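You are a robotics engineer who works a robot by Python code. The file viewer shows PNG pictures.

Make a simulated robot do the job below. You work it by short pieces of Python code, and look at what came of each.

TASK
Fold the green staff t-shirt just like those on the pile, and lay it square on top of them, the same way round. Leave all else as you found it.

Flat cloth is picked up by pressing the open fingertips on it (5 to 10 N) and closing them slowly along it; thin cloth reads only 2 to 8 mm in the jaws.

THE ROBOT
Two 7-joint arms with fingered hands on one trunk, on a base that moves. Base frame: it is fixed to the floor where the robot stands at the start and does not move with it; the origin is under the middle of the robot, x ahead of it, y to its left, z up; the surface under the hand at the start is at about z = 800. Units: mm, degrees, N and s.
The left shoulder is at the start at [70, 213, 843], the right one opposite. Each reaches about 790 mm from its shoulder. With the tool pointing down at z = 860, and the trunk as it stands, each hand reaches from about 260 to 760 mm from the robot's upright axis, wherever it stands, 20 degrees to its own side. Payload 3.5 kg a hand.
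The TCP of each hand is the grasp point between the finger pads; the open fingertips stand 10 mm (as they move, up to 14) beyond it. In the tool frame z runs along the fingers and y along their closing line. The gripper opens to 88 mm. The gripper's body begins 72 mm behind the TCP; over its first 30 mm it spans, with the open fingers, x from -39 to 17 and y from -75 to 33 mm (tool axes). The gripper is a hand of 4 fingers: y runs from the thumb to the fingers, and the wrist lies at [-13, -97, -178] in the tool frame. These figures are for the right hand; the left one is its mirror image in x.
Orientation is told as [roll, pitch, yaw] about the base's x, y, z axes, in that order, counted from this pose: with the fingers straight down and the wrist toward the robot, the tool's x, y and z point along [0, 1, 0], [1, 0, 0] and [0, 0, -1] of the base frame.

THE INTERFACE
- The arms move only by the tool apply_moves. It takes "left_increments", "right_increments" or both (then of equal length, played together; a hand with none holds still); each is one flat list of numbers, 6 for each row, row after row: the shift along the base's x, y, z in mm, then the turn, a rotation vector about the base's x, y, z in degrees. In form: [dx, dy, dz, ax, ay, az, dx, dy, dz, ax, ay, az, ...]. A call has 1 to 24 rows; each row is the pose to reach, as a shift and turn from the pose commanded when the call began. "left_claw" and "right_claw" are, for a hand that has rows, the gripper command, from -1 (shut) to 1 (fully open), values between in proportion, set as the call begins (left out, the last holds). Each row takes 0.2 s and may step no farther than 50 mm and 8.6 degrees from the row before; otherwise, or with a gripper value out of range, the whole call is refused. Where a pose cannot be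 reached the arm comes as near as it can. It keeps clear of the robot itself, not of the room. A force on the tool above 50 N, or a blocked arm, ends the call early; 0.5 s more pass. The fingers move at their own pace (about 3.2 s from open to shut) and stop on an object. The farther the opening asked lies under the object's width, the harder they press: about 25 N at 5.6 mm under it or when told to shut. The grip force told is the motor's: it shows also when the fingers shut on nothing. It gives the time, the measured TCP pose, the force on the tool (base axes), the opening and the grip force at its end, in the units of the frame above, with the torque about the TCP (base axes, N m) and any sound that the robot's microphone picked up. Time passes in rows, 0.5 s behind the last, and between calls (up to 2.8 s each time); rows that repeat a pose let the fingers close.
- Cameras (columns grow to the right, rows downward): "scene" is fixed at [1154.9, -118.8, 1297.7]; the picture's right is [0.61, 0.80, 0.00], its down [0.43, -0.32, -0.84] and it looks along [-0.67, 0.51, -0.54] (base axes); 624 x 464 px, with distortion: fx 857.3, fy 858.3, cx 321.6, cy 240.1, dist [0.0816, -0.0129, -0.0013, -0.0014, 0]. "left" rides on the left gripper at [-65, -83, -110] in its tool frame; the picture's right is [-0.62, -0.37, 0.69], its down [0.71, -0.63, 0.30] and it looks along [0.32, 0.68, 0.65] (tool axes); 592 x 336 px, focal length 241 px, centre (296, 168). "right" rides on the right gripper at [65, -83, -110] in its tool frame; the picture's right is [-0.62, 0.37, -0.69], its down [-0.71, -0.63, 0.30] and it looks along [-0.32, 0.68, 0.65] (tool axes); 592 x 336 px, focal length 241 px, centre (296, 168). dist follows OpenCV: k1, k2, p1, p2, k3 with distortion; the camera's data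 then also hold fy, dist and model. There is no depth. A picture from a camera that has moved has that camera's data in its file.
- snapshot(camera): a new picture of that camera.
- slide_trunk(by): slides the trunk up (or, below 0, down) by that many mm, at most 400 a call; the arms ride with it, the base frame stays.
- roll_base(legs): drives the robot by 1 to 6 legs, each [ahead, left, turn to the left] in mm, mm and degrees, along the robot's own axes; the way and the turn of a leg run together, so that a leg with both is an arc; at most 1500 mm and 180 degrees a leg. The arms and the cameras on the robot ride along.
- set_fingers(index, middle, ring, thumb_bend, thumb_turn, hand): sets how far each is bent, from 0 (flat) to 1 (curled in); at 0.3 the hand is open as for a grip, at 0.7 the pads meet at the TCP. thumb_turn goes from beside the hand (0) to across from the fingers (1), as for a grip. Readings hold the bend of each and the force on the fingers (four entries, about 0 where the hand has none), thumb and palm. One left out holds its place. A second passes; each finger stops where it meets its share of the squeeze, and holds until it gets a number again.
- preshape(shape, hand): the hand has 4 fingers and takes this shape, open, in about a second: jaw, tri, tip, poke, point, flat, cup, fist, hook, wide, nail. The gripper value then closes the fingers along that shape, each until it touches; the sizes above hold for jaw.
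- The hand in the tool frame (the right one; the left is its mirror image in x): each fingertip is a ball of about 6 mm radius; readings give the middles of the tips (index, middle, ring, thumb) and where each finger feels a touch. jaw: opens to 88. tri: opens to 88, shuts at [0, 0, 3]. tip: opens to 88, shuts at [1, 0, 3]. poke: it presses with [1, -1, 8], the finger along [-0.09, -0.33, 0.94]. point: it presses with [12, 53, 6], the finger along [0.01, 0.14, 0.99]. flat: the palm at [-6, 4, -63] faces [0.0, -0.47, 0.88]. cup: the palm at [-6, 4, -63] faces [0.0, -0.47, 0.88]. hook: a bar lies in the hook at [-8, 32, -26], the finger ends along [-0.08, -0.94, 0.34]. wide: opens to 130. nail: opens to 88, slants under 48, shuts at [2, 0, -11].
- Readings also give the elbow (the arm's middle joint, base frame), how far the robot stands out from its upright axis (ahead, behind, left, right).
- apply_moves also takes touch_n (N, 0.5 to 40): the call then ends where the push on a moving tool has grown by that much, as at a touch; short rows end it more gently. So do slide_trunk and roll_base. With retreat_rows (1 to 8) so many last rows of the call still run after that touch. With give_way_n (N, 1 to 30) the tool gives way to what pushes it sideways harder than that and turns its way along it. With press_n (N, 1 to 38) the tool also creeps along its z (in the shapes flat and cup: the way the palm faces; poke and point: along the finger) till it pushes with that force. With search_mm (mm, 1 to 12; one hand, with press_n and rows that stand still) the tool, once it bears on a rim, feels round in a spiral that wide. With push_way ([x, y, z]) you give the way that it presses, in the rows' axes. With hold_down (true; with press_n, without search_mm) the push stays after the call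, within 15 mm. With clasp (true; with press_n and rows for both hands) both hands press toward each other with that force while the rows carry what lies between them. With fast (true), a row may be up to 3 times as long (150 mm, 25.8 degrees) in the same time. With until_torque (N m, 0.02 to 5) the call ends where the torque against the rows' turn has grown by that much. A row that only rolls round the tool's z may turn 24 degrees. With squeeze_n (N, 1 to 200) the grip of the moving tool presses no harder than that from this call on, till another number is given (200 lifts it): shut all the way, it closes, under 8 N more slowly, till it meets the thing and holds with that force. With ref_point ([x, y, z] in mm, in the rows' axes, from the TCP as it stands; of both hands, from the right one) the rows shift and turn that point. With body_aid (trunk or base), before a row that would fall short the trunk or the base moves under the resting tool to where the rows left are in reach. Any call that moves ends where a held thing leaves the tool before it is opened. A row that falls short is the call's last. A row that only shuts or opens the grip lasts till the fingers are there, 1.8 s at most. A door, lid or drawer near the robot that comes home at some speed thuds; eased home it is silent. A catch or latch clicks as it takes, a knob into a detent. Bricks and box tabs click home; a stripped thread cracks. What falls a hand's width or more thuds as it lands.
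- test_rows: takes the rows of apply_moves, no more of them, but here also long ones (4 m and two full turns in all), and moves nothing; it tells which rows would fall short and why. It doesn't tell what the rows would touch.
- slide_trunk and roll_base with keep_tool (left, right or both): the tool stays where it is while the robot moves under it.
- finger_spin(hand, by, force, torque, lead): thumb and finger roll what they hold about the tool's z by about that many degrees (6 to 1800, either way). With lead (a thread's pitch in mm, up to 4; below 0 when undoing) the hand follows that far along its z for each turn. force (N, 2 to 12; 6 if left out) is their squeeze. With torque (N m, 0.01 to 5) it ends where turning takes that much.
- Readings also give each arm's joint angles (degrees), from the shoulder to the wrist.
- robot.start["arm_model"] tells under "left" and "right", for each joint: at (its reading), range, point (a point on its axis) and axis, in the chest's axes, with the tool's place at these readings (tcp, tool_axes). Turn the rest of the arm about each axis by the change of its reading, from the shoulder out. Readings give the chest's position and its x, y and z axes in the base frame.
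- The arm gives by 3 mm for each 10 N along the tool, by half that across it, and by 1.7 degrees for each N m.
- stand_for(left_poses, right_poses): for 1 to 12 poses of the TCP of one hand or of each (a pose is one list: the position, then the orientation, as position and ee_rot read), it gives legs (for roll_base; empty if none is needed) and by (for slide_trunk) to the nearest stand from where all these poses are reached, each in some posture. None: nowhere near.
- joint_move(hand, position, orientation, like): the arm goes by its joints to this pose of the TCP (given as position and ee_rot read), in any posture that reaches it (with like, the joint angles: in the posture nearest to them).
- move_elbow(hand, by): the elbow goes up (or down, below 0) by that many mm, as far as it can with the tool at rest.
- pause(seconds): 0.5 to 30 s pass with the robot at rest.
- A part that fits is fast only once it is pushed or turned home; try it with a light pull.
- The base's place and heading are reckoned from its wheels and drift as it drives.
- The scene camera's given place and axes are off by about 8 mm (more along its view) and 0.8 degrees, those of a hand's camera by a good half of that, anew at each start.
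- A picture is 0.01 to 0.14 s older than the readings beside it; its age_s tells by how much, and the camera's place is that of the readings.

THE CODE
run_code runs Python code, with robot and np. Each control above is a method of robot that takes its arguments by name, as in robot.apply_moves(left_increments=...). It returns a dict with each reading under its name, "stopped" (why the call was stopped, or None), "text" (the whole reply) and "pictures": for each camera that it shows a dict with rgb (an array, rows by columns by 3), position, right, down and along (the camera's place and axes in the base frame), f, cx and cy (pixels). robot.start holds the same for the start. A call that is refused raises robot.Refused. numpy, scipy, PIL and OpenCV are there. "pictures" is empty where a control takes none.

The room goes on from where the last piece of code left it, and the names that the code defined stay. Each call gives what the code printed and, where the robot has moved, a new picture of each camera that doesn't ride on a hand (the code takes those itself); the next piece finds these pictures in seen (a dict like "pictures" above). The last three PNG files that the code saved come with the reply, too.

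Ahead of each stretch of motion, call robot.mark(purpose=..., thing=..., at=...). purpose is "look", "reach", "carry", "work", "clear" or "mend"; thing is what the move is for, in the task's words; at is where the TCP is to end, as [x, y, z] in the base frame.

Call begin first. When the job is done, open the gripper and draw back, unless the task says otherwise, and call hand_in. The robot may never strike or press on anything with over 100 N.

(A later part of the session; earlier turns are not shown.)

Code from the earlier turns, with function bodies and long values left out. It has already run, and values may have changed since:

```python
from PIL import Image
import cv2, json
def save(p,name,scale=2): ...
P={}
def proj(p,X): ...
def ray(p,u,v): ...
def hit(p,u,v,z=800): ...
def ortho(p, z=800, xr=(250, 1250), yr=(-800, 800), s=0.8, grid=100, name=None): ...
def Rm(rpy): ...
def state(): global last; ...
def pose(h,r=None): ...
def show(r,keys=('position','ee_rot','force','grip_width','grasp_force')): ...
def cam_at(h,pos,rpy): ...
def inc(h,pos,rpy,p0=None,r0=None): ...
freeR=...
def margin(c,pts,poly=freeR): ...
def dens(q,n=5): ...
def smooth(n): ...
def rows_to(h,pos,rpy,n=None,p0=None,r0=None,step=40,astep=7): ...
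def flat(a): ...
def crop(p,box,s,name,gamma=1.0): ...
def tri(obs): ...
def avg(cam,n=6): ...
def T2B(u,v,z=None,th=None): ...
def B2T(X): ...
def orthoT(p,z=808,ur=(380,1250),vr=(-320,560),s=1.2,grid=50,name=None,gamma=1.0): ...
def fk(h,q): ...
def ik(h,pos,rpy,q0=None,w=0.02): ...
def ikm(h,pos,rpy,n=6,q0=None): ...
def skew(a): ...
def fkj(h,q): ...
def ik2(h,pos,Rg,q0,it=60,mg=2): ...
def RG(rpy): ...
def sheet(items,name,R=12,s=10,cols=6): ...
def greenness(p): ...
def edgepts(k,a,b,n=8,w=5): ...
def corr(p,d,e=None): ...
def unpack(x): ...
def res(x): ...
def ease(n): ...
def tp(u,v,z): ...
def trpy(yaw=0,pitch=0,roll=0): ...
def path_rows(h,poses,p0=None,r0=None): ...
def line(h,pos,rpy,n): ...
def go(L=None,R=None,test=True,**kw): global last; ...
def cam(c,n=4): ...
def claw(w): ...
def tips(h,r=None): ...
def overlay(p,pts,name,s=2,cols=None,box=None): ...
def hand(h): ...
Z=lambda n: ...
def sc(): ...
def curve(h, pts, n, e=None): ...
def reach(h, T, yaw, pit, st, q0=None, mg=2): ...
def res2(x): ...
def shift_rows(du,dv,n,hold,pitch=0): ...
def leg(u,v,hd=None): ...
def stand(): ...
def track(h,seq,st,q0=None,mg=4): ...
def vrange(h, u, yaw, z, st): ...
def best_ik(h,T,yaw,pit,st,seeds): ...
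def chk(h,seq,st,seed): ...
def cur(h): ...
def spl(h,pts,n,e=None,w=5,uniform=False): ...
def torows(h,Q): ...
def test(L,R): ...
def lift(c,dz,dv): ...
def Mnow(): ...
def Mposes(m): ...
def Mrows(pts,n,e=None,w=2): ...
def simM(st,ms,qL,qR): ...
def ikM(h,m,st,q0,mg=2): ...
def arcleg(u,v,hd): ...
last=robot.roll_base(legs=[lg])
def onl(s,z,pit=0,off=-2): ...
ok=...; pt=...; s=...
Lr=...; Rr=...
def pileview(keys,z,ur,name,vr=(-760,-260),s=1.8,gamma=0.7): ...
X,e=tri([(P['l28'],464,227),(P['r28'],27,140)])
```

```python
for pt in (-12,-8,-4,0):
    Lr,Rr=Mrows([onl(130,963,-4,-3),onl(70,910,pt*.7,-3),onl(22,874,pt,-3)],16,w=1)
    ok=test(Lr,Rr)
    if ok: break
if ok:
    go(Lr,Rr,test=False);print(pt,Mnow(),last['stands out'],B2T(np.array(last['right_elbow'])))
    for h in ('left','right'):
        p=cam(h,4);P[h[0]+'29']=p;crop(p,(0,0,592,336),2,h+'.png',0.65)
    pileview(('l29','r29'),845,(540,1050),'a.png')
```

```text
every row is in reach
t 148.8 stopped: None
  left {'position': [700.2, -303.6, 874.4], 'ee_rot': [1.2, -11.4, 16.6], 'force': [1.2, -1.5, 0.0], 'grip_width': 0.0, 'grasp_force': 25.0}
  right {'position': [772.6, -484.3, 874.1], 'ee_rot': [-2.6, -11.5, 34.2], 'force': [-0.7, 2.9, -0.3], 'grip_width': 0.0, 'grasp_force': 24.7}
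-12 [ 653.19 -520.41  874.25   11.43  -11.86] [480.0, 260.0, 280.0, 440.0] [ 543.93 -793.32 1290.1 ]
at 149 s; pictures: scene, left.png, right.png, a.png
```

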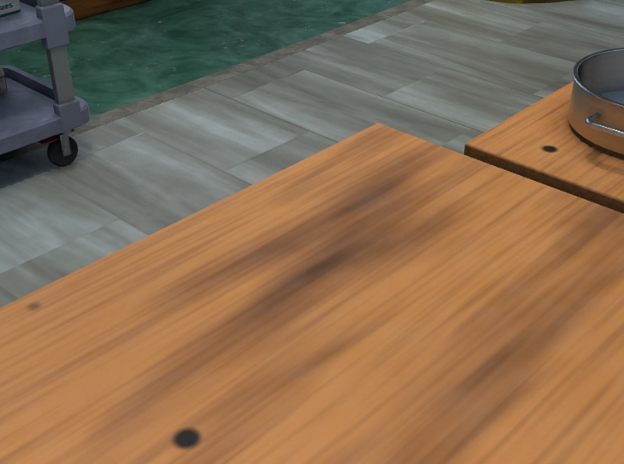

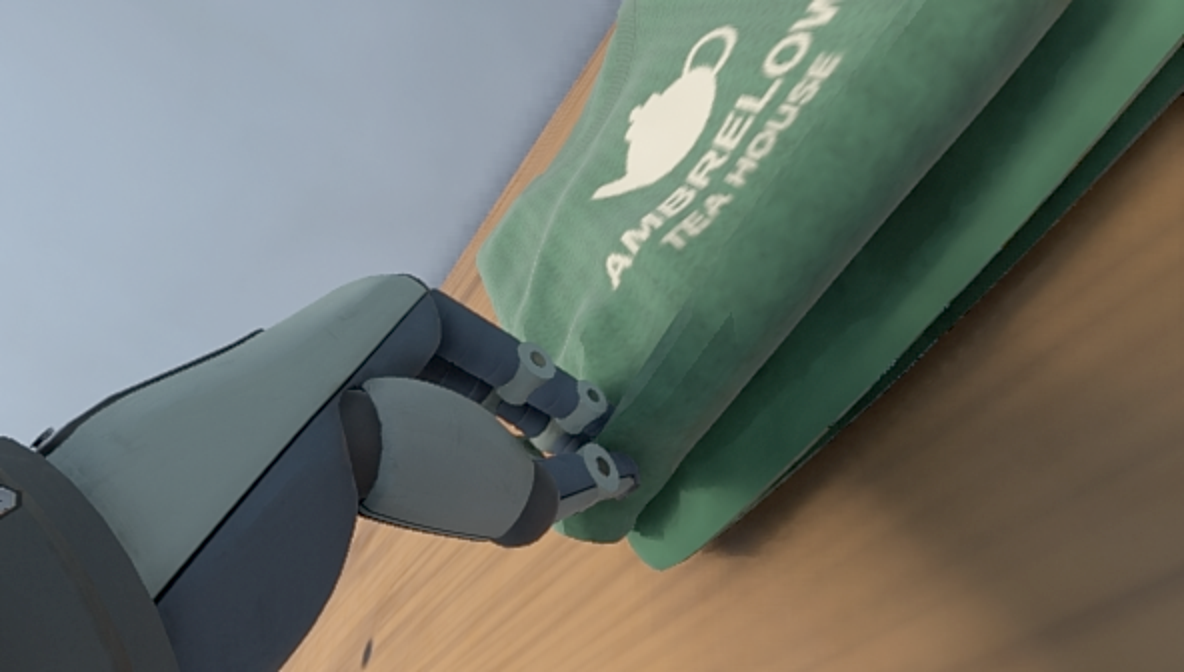

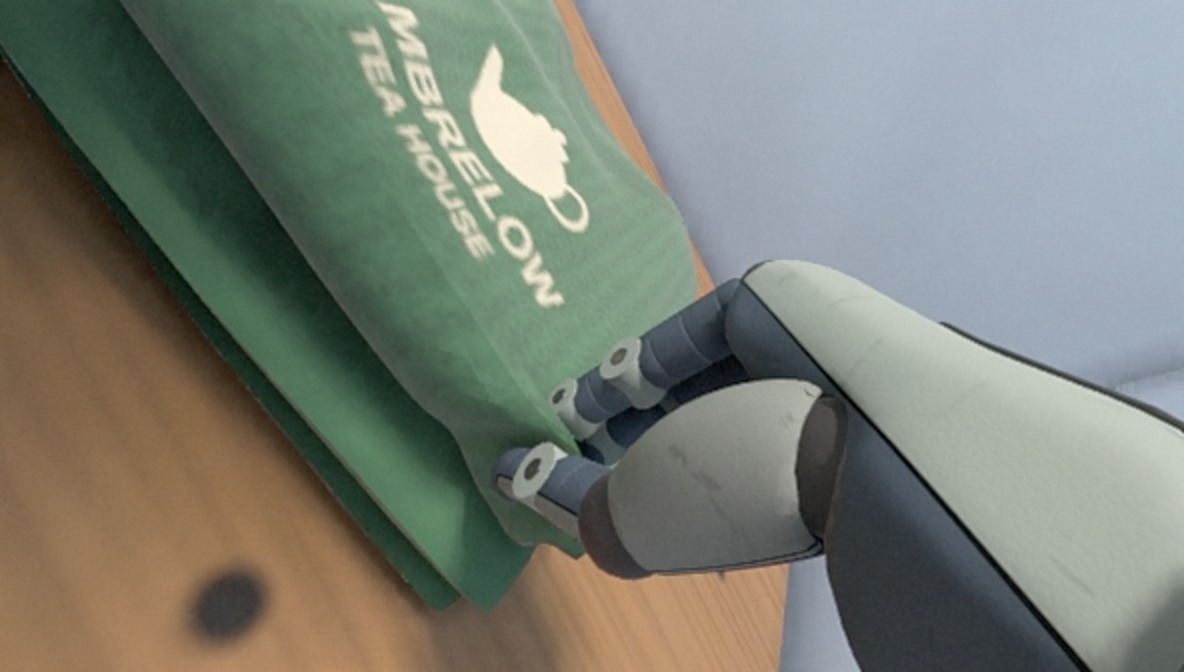

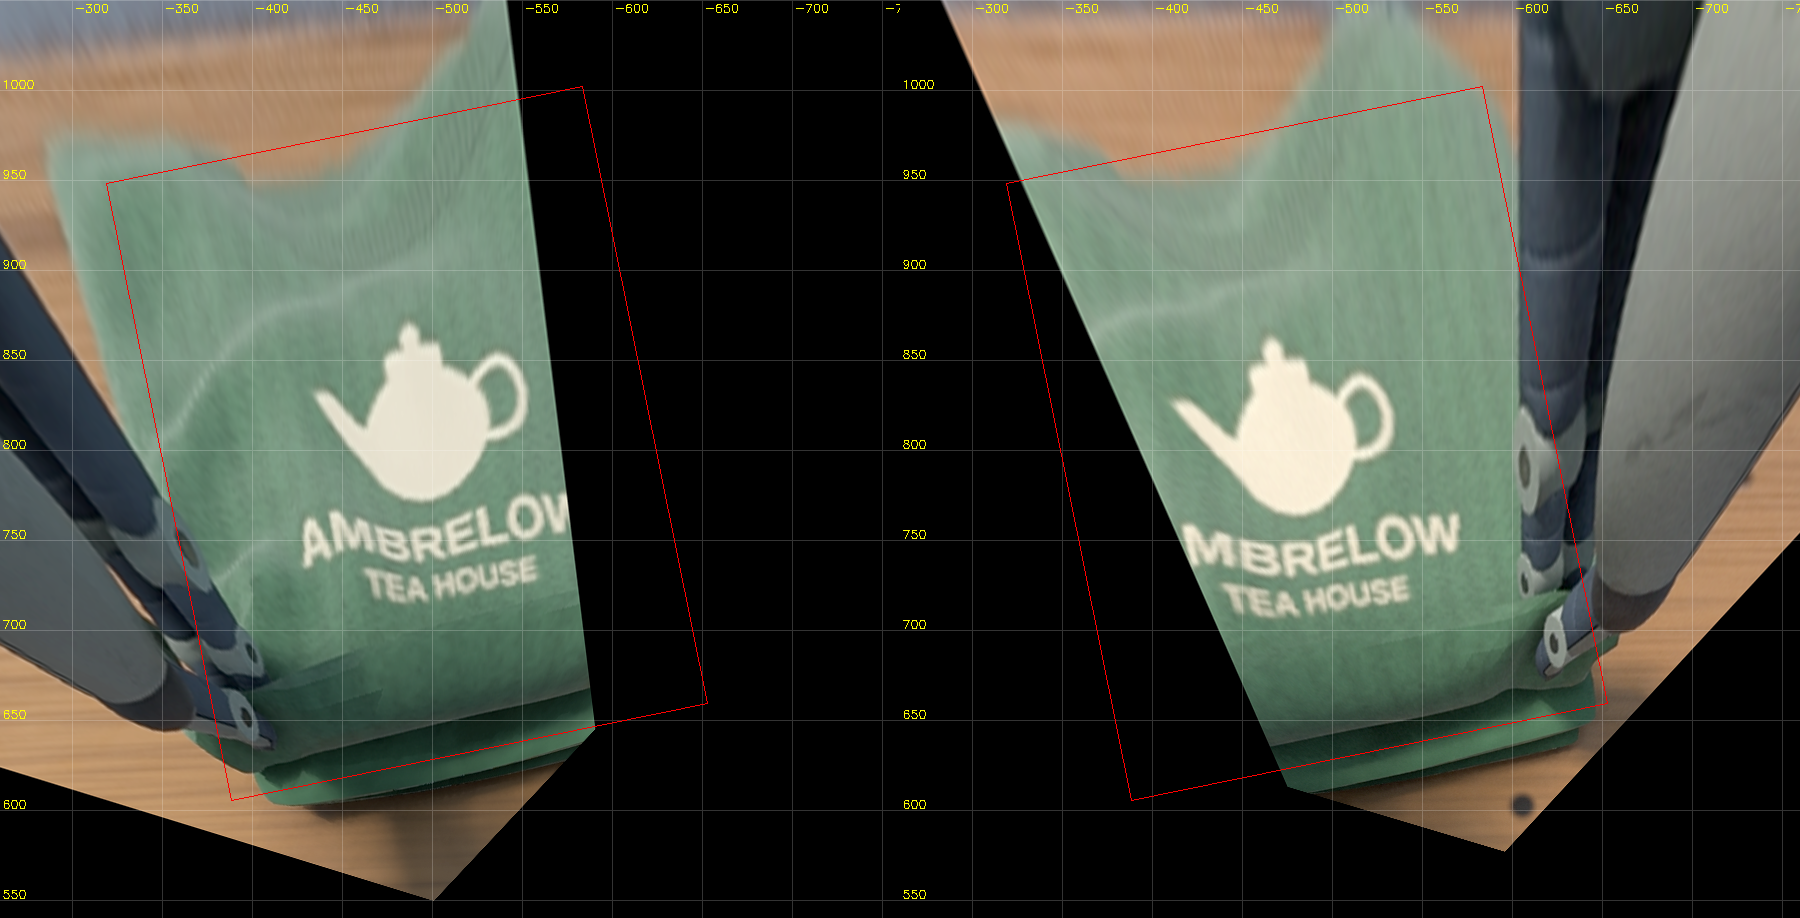

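```python
last=robot.move_elbow(hand='right',by=70);show(last);print(last['stands out'],last['right_joint angles'],B2T(np.array(last['right_elbow'])),Mnow())
for n,a,b in (('spout',(297,99),(247.5,22.5)),('handle',(364,13.5),(292.5,115)),('T',(331,120),(176,15))):
    X,e=tri([(P['l29'],*a),(P['r29'],*b)]);print(n,B2T(X),e)
```

```text
t 149.7 stopped: None
  left {'position': [700.9, -302.1, 874.4], 'ee_rot': [1.1, -11.3, 16.6], 'force': [1.4, -2.1, 0.1], 'grip_width': 0.0, 'grasp_force': 24.8}
  right {'position': [773.6, -483.2, 874.4], 'ee_rot': [-2.6, -11.4, 34.3], 'force': [-1.2, 2.5, -0.3], 'grip_width': 0.0, 'grasp_force': 25.4}
[480.0, 260.0, 280.0, 420.0] [102.6, 27.4, 3.7, 116.9, -36.9, 43.7, -72.8] [ 555.77 -770.89 1297.2 ] [ 654.26 -519.29  874.4    11.47  -11.76]
spout [ 768.33 -451.41  870.2 ] [[-0.6, -0.5], [-0.8, 0.5]]
handle [ 776.91 -544.29  866.7 ] [[0.4, 0.3], [0.4, -0.2]]
T [ 682.33 -475.18  872.6 ] [[4.2, 2.7], [4.6, -3.4]]
at 150 s; pictures: scene
```

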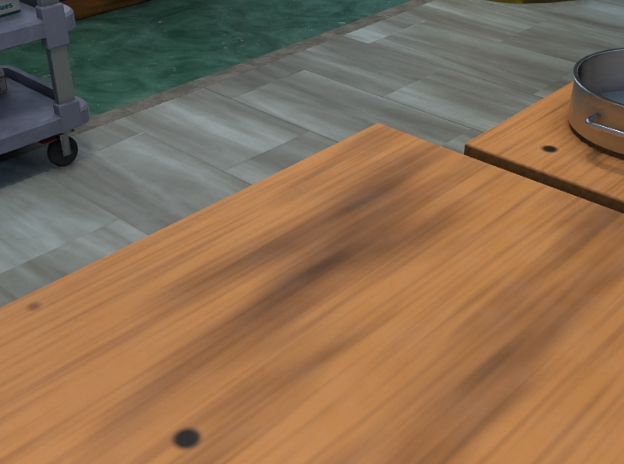

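```python
cl,cr=cur('left'),cur('right')
def rel(c,du,dv,dz,dp=0): return (c[0]+du,c[1]+dv,c[2]+dz,c[3],c[4]+dp,c[5])
e=np.r_[np.linspace(0,0.04,7)[1:],0.04+0.96*ease(8)]
Lr=torows('left',spl('left',[rel(cl,0,0,25,3),rel(cl,5,5,95,12)],14,e));Rr=torows('right',spl('right',[rel(cr,0,2,25,3),rel(cr,5,25,95,12)],14,e))
robot.mark(purpose='clear',thing='folded green t-shirt on the pile',at=list(map(float,tp(cr[0]+5,cr[1]+25,cr[2]+95))))
if test(Lr,Rr):
    go(Lr,Rr,test=False,left_claw=claw(60),right_claw=claw(60));print(last['stands out'],B2T(np.array(last['right_elbow'])))
    for h in ('left','right'):
        p=cam(h,4);P[h[0]+'30']=p;crop(p,(0,0,592,336),2,h+'.png',0.8)
    pileview(('l30','r30'),855,(540,1050),'a.png')
```

```text
every row is in reach
t 153.6 stopped: None
  left {'position': [703.5, -294.9, 968.9], 'ee_rot': [1.2, 0.8, 16.6], 'force': [0.1, -0.1, 0.1], 'grip_width': 61.9, 'grasp_force': 0.1}
  right {'position': [773.7, -456.0, 969.2], 'ee_rot': [-2.7, 0.8, 34.5], 'force': [-0.1, 0.4, 0.1], 'grip_width': 60.3, 'grasp_force': 0.1}
[520.0, 260.0, 270.0, 350.0] [ 531.83 -708.55 1428.9 ]
at 154 s; pictures: scene, left.png, right.png, a.png
```

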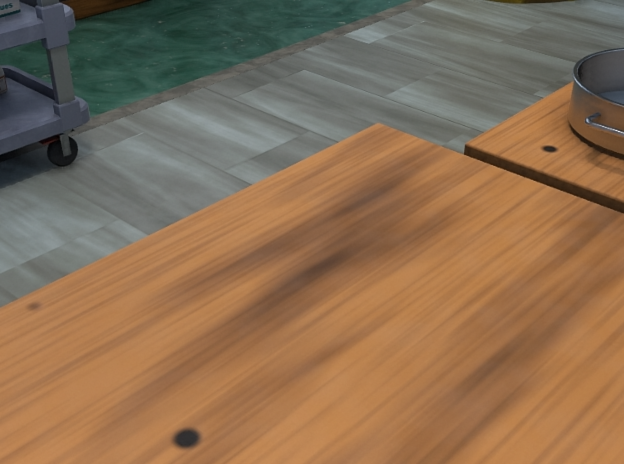

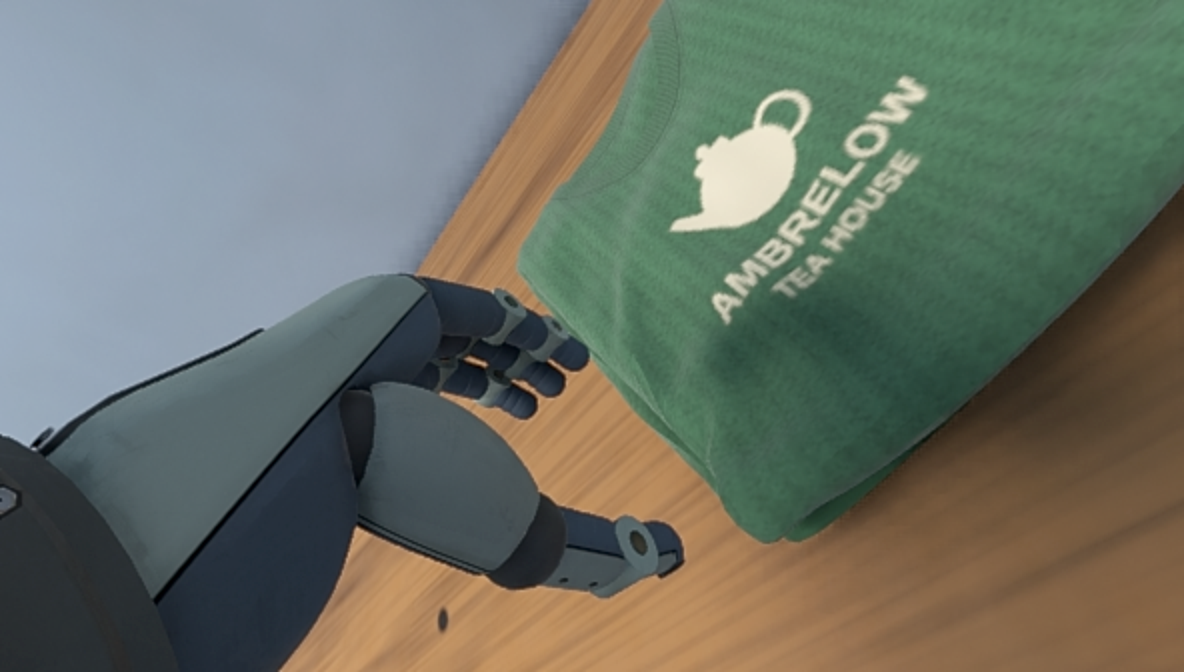

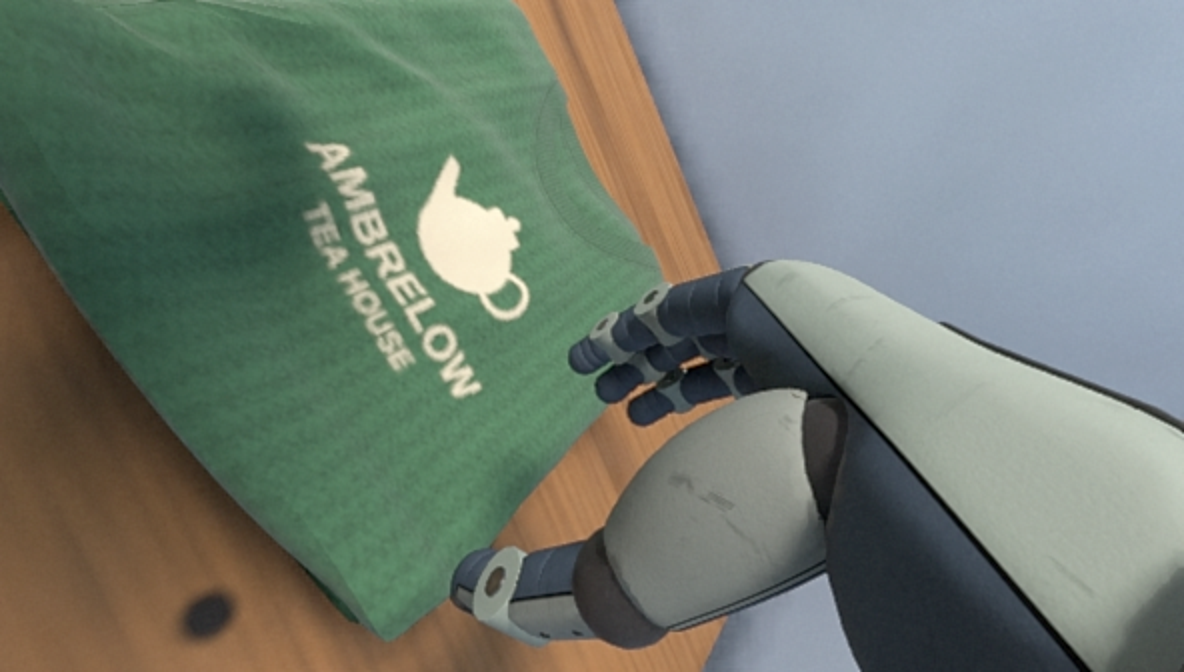

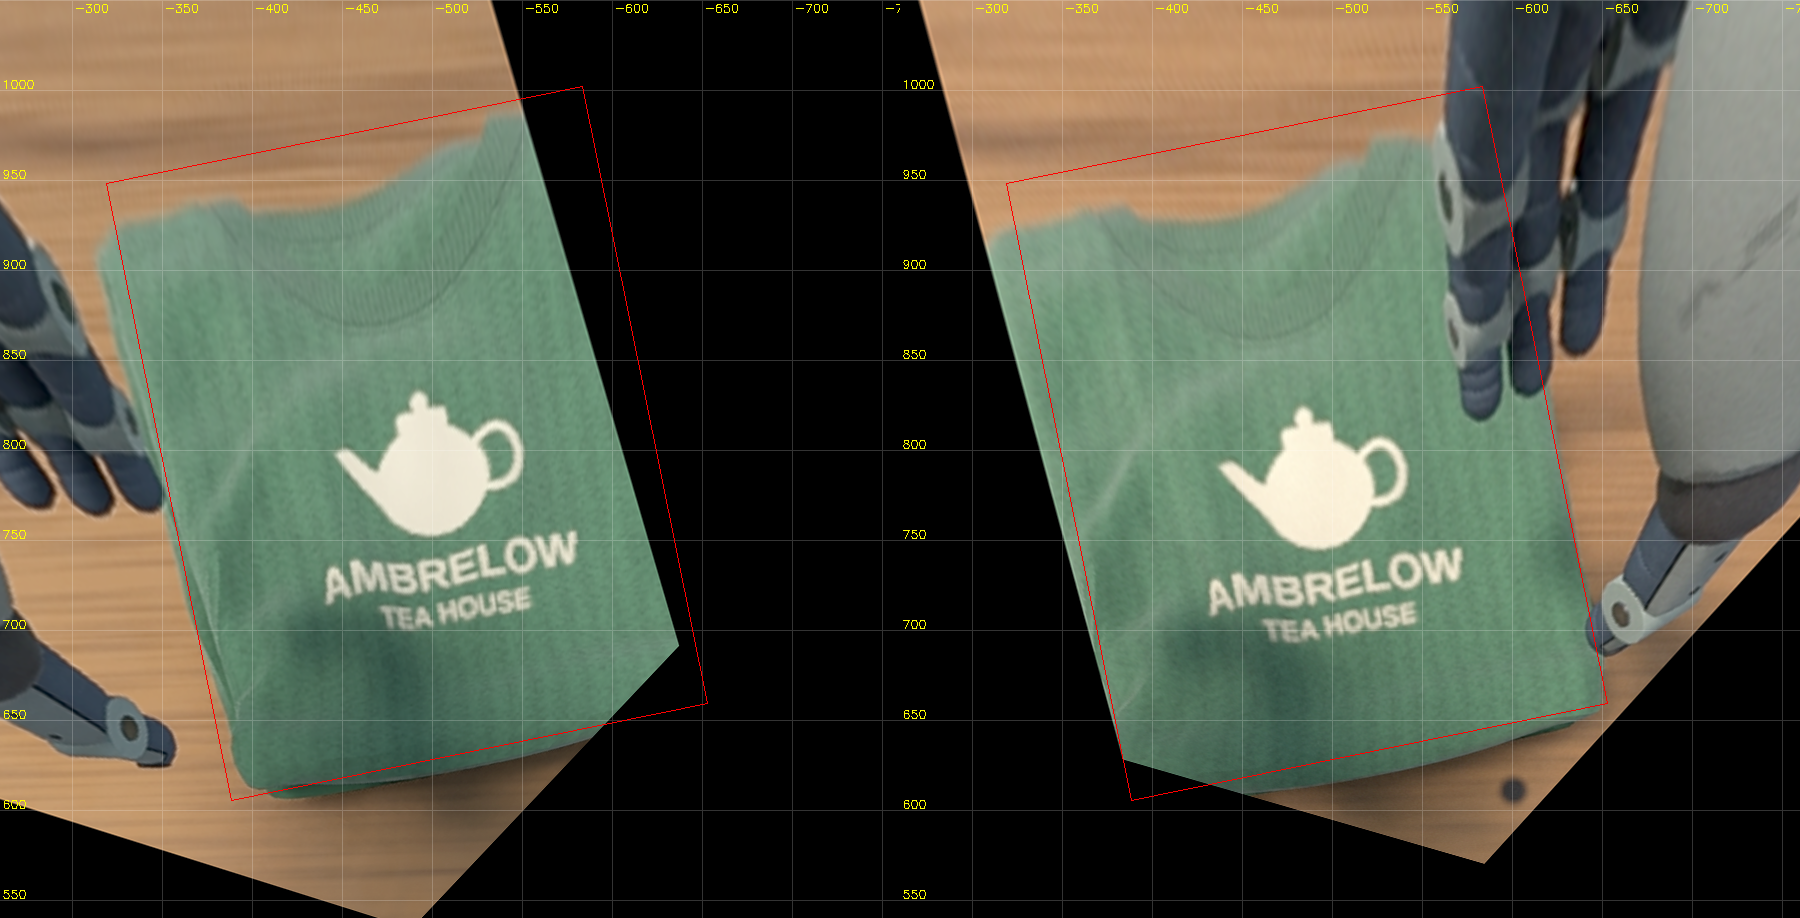

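```python
freeL=freeR.copy();freeL[:,0]=591-freeL[:,0]
box=np.array([tp(*onl(s,z,0,o)[:3]) for s,o,z in ((0,135,800),(350,135,800),(350,135,865),(350,-135,870),(0,-135,865),(0,135,865))])
rs=[]
for u in (640,700,760):
 for v in (-220,-160,-100):
  for z in (860,900):
   for yaw in (-40,-55,-70):
    for pit in (0,-12,-24):
        c=cam_at('left',tp(u,v,z),trpy(yaw,pit));m=margin(c,dens(box,3),freeL)
        if m>3: rs.append((round(cv2.contourArea(proj(c,box).astype(np.float32))),round(m),u,v,z,yaw,pit))
rs.sort(reverse=True);print(rs[:10])
```

```text
[]
at 154 s; pictures: none, as the robot has not moved
```

```python
rs=[]
for u in (620,700,780,860):
 for v in (-220,-160,-100,-40):
  for z in (870,920):
   for yaw in (-40,-55,-70,-85):
    for pit in (10,0,-12,-24):
        c=cam_at('left',tp(u,v,z),trpy(yaw,pit));m=margin(c,dens(box,3),freeL)
        rs.append((round(m),round(cv2.contourArea(np.nan_to_num(proj(c,box)).astype(np.float32))),u,v,z,yaw,pit))
rs.sort(reverse=True);print(rs[:15])
```

```text
[(-23, 12570, 620, -100, 920, -55, -24), (-24, 10944, 620, -40, 920, -55, -24), (-24, 10494, 700, -40, 870, -70, -24), (-25, 11275, 700, -40, 920, -70, -24), (-30, 13373, 700, -40, 920, -70, -12), (-31, 36500, 780, -220, 920, -70, -24), (-32, 13310, 860, -40, 920, -85, -24), (-32, 11492, 620, -100, 870, -55, -24), (-33, 29612, 700, -220, 920, -55, -24), (-33, 13007, 780, -40, 920, -85, -12), (-34, 11042, 780, -40, 920, -85, -24), (-36, 26225, 780, -160, 920, -70, -24), (-37, 14348, 780, -100, 920, -85, -24), (-37, 13948, 700, -100, 920, -70, -24), (-37, 10312, 780, -40, 870, -85, -24)]
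at 154 s; pictures: none, as the robot has not moved
```

```python
box2=np.array([tp(*onl(s,z,0,o)[:3]) for s,o,z in ((120,135,800),(350,135,800),(350,135,865),(350,-135,875),(120,-135,865),(120,135,865))])
rs=[]
for u in (660,720,780):
 for v in (-220,-160,-100):
  for z in (870,910):
   for yaw in (-40,-50,-60,-70):
    for pit in (0,-15,-30,-45):
        c=cam_at('left',tp(u,v,z),trpy(yaw,pit));m=margin(c,dens(box2,3),freeL)
        rs.append((round(m),round(margin(c,dens(box,3),freeL)),round(cv2.contourArea(np.nan_to_num(proj(c,box2)).astype(np.float32))),u,v,z,yaw,pit,round(c['position'][2])))
rs.sort(reverse=True)
for a in rs[:14]: print(a)
```

```text
(39, -74, 11187, 780, -100, 910, -60, -45, 929)
(30, -65, 9667, 720, -100, 910, -50, -45, 929)
(29, -114, 14088, 780, -160, 910, -60, -45, 929)
(28, -2, 6735, 660, -100, 910, -50, -45, 929)
(28, -50, 8587, 660, -160, 910, -40, -45, 929)
(28, -81, 11107, 720, -160, 910, -50, -45, 929)
(25, 8, 8014, 720, -100, 910, -60, -45, 929)
(25, -2, 9201, 780, -100, 910, -70, -45, 929)
(24, -402, 21719, 780, -220, 910, -50, -45, 929)
(19, -91, 9312, 780, -100, 870, -60, -45, 889)
(18, -32, 8943, 660, -220, 910, -40, -45, 929)
(17, 8, 7507, 660, -160, 910, -50, -45, 929)
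(17, -77, 7911, 720, -100, 870, -50, -45, 889)
(16, -232, 14686, 720, -220, 910, -40, -45, 929)
at 154 s; pictures: none, as the robot has not moved
```

```python
for pt in (-40,-32,-25):
    Lr=torows('left',spl('left',[(690,-280,965,-25,pt*.45),(730,-135,912,-58,pt)],14))
    t=robot.test_rows(left_increments=flat(Lr))['text'];print(t.split('\n')[0])
    if 'short' not in t: break
if 'short' not in t:
    robot.mark(purpose='look',thing='green t-shirt on the pile, from the side',at=list(map(float,tp(730,-135,912))))
    go(Lr,None,test=False);print(last['stands out'])
    p=cam('left',8);P['l31']=p;crop(p,(0,0,592,336),2,'left.png',0.8)
    # level view
    def level(p,target,name,f=900,W=1200,H=520,gamma=0.65):
        al=target-p['position'];al/=np.linalg.norm(al);ri=np.cross(al,[0,0,1]);ri/=np.linalg.norm(ri);do=np.cross(al,ri)
        a,b=np.meshgrid((np.arange(W)-W/2)/f,(np.arange(H)-H/2)/f)
        X=p['position']+300*(al+a[...,None]*ri+b[...,None]*do);uv=np.nan_to_num(proj(p,X),nan=-100).astype(np.float32)
        im=cv2.remap((255*(p['rgb']/255.)**gamma).astype(np.uint8),uv[...,0],uv[...,1],cv2.INTER_CUBIC);Image.fromarray(im).save(name)
    level(p,tp(800,-480,830),'a.png',f=1100)
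```

```text
every row is in reach
t 157.6 stopped: None
  left {'position': [743.2, -0.2, 912.3], 'ee_rot': [-0.2, -40.0, -47.7], 'force': [-0.3, -0.6, 0.6], 'grip_width': 61.9, 'grasp_force': 0.0}
  right {'position': [773.2, -454.5, 969.4], 'ee_rot': [-2.8, 0.8, 34.5], 'force': [-0.1, 0.0, -0.1], 'grip_width': 60.3, 'grasp_force': 0.1}
[550.0, 260.0, 550.0, 340.0]
at 158 s; pictures: scene, left.png, a.png
```

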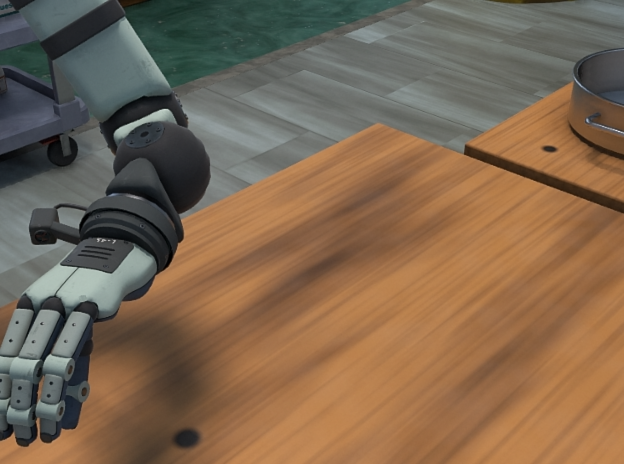

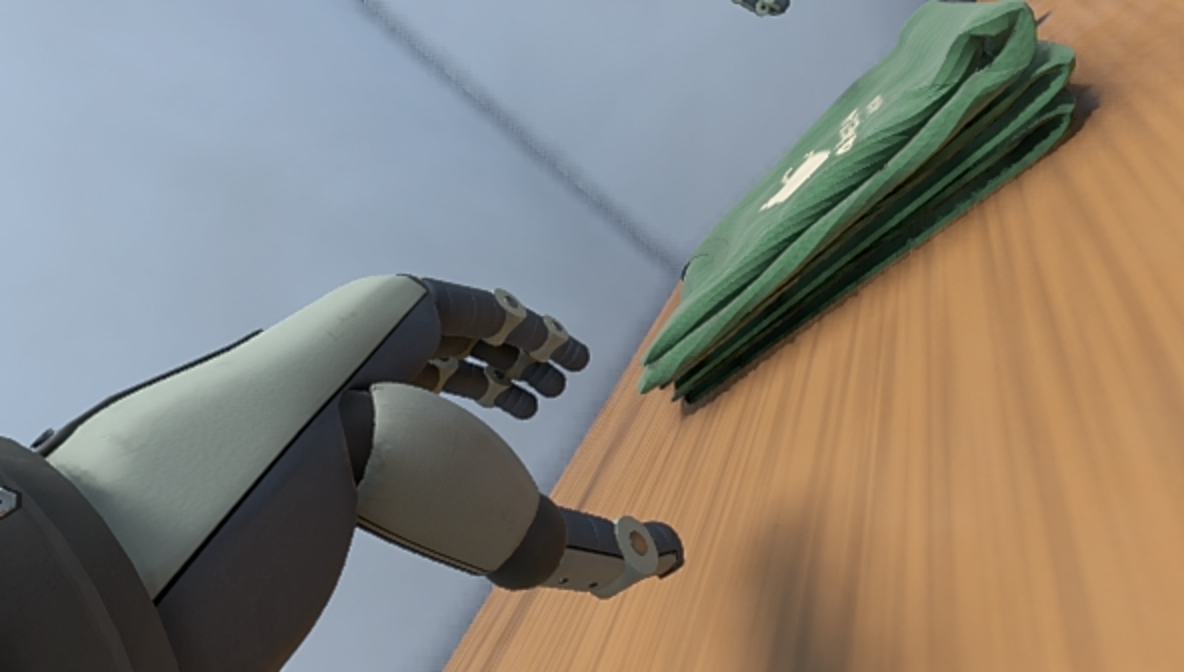

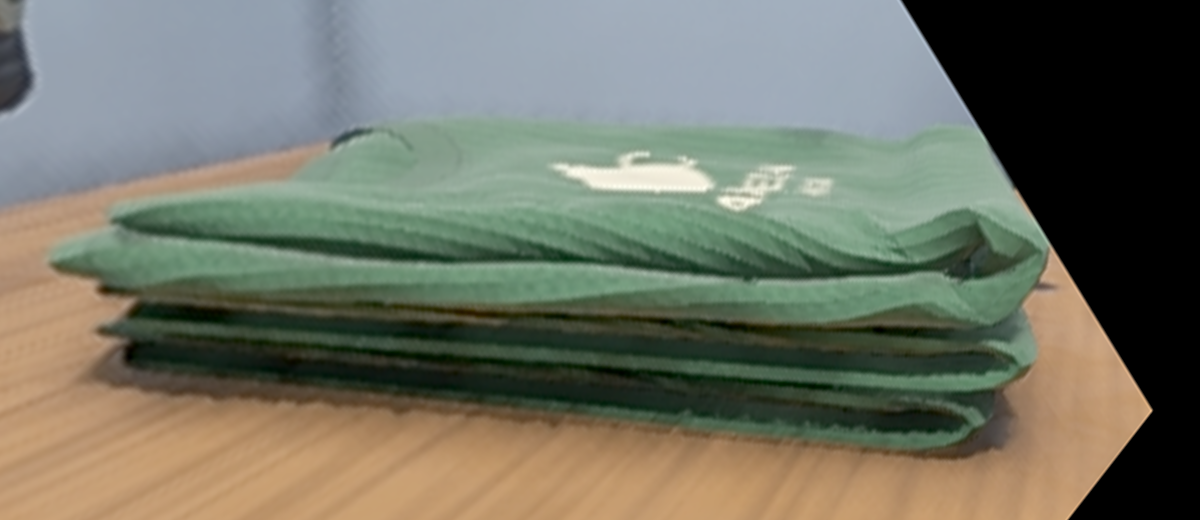

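```python
cl,cr=cur('left'),cur('right')
Lr=torows('left',spl('left',[(660,-150,1040,-20,-10)],9));Rr=torows('right',spl('right',[(645,-560,1090,10,0)],9))
robot.mark(purpose='clear',thing='green t-shirt on the pile',at=list(map(float,tp(645,-560,1090))))
if test(Lr,Rr):
    go(Lr,Rr,test=False,left_claw=1,right_claw=1);print(last['stands out'])
    p=cam('right',6);P['r32']=p;crop(p,(0,0,592,336),2,'right.png',0.8)
    pileview(('r32',),856,(540,1050),'a.png')
```

```text
every row is in reach
t 160.6 stopped: None
  left {'position': [676.4, -29.3, 1040.4], 'ee_rot': [0.1, -10.1, -9.7], 'force': [0.1, -0.1, 0.1], 'grip_width': 86.8, 'grasp_force': 0.1}
  right {'position': [736.0, -436.7, 1089.7], 'ee_rot': [0.1, -0.4, 20.2], 'force': [-0.3, 0.0, 0.3], 'grip_width': 86.8, 'grasp_force': 0.2}
[500.0, 260.0, 480.0, 300.0]
at 161 s; pictures: scene, right.png, a.png
```

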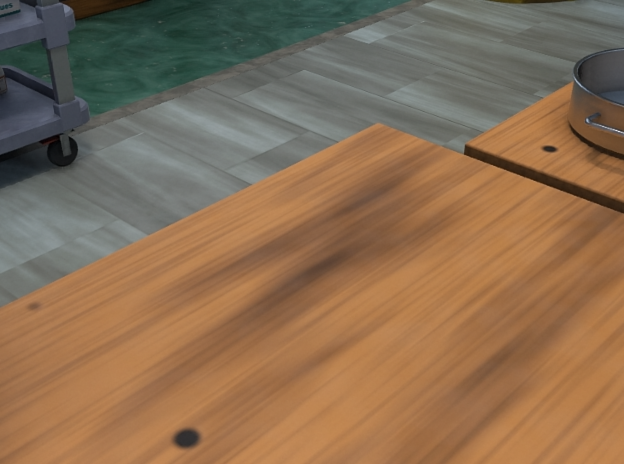

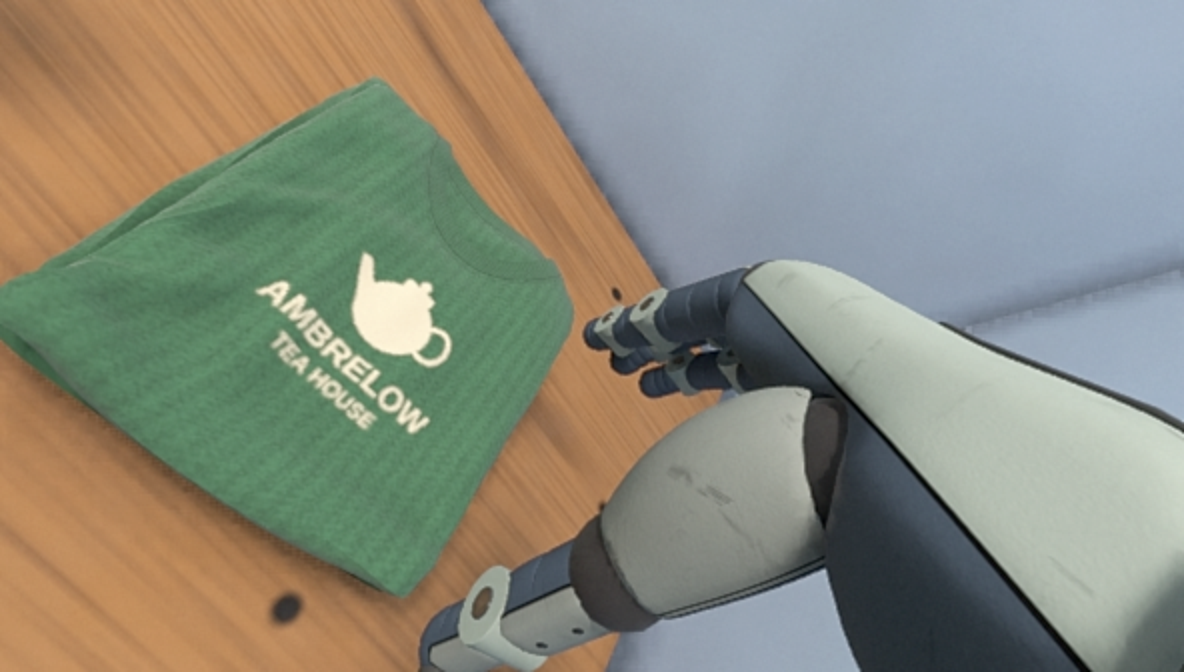

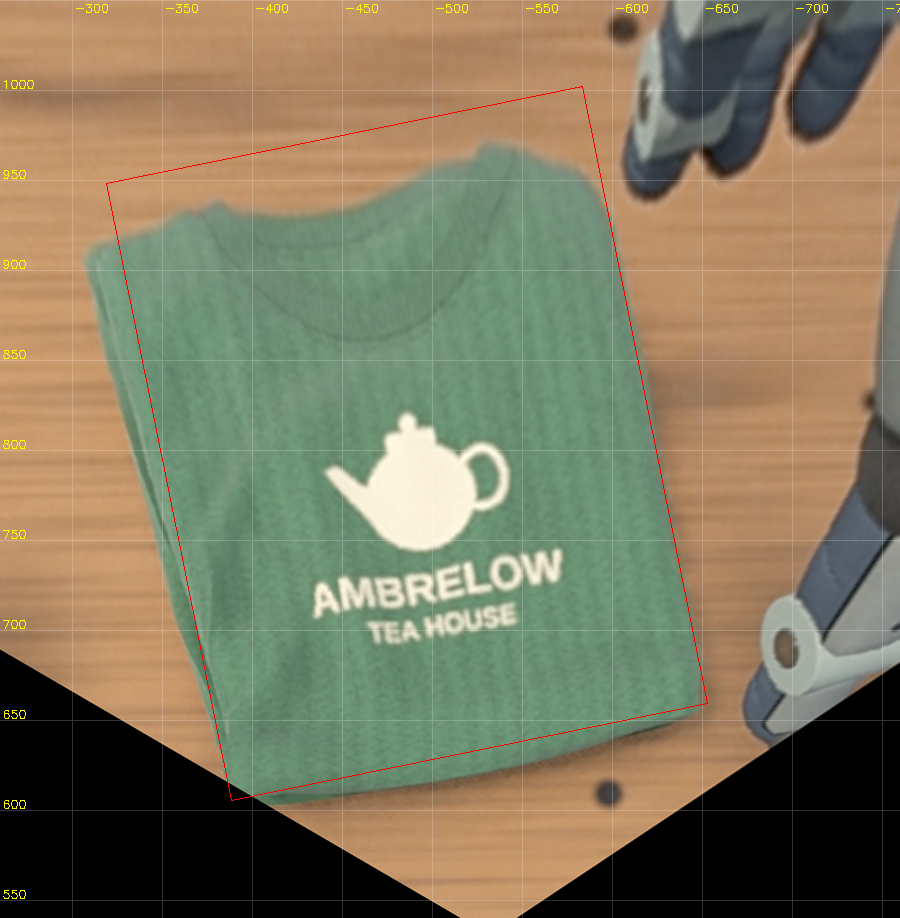

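Request:
hand_in()

```text
Handed in.
```

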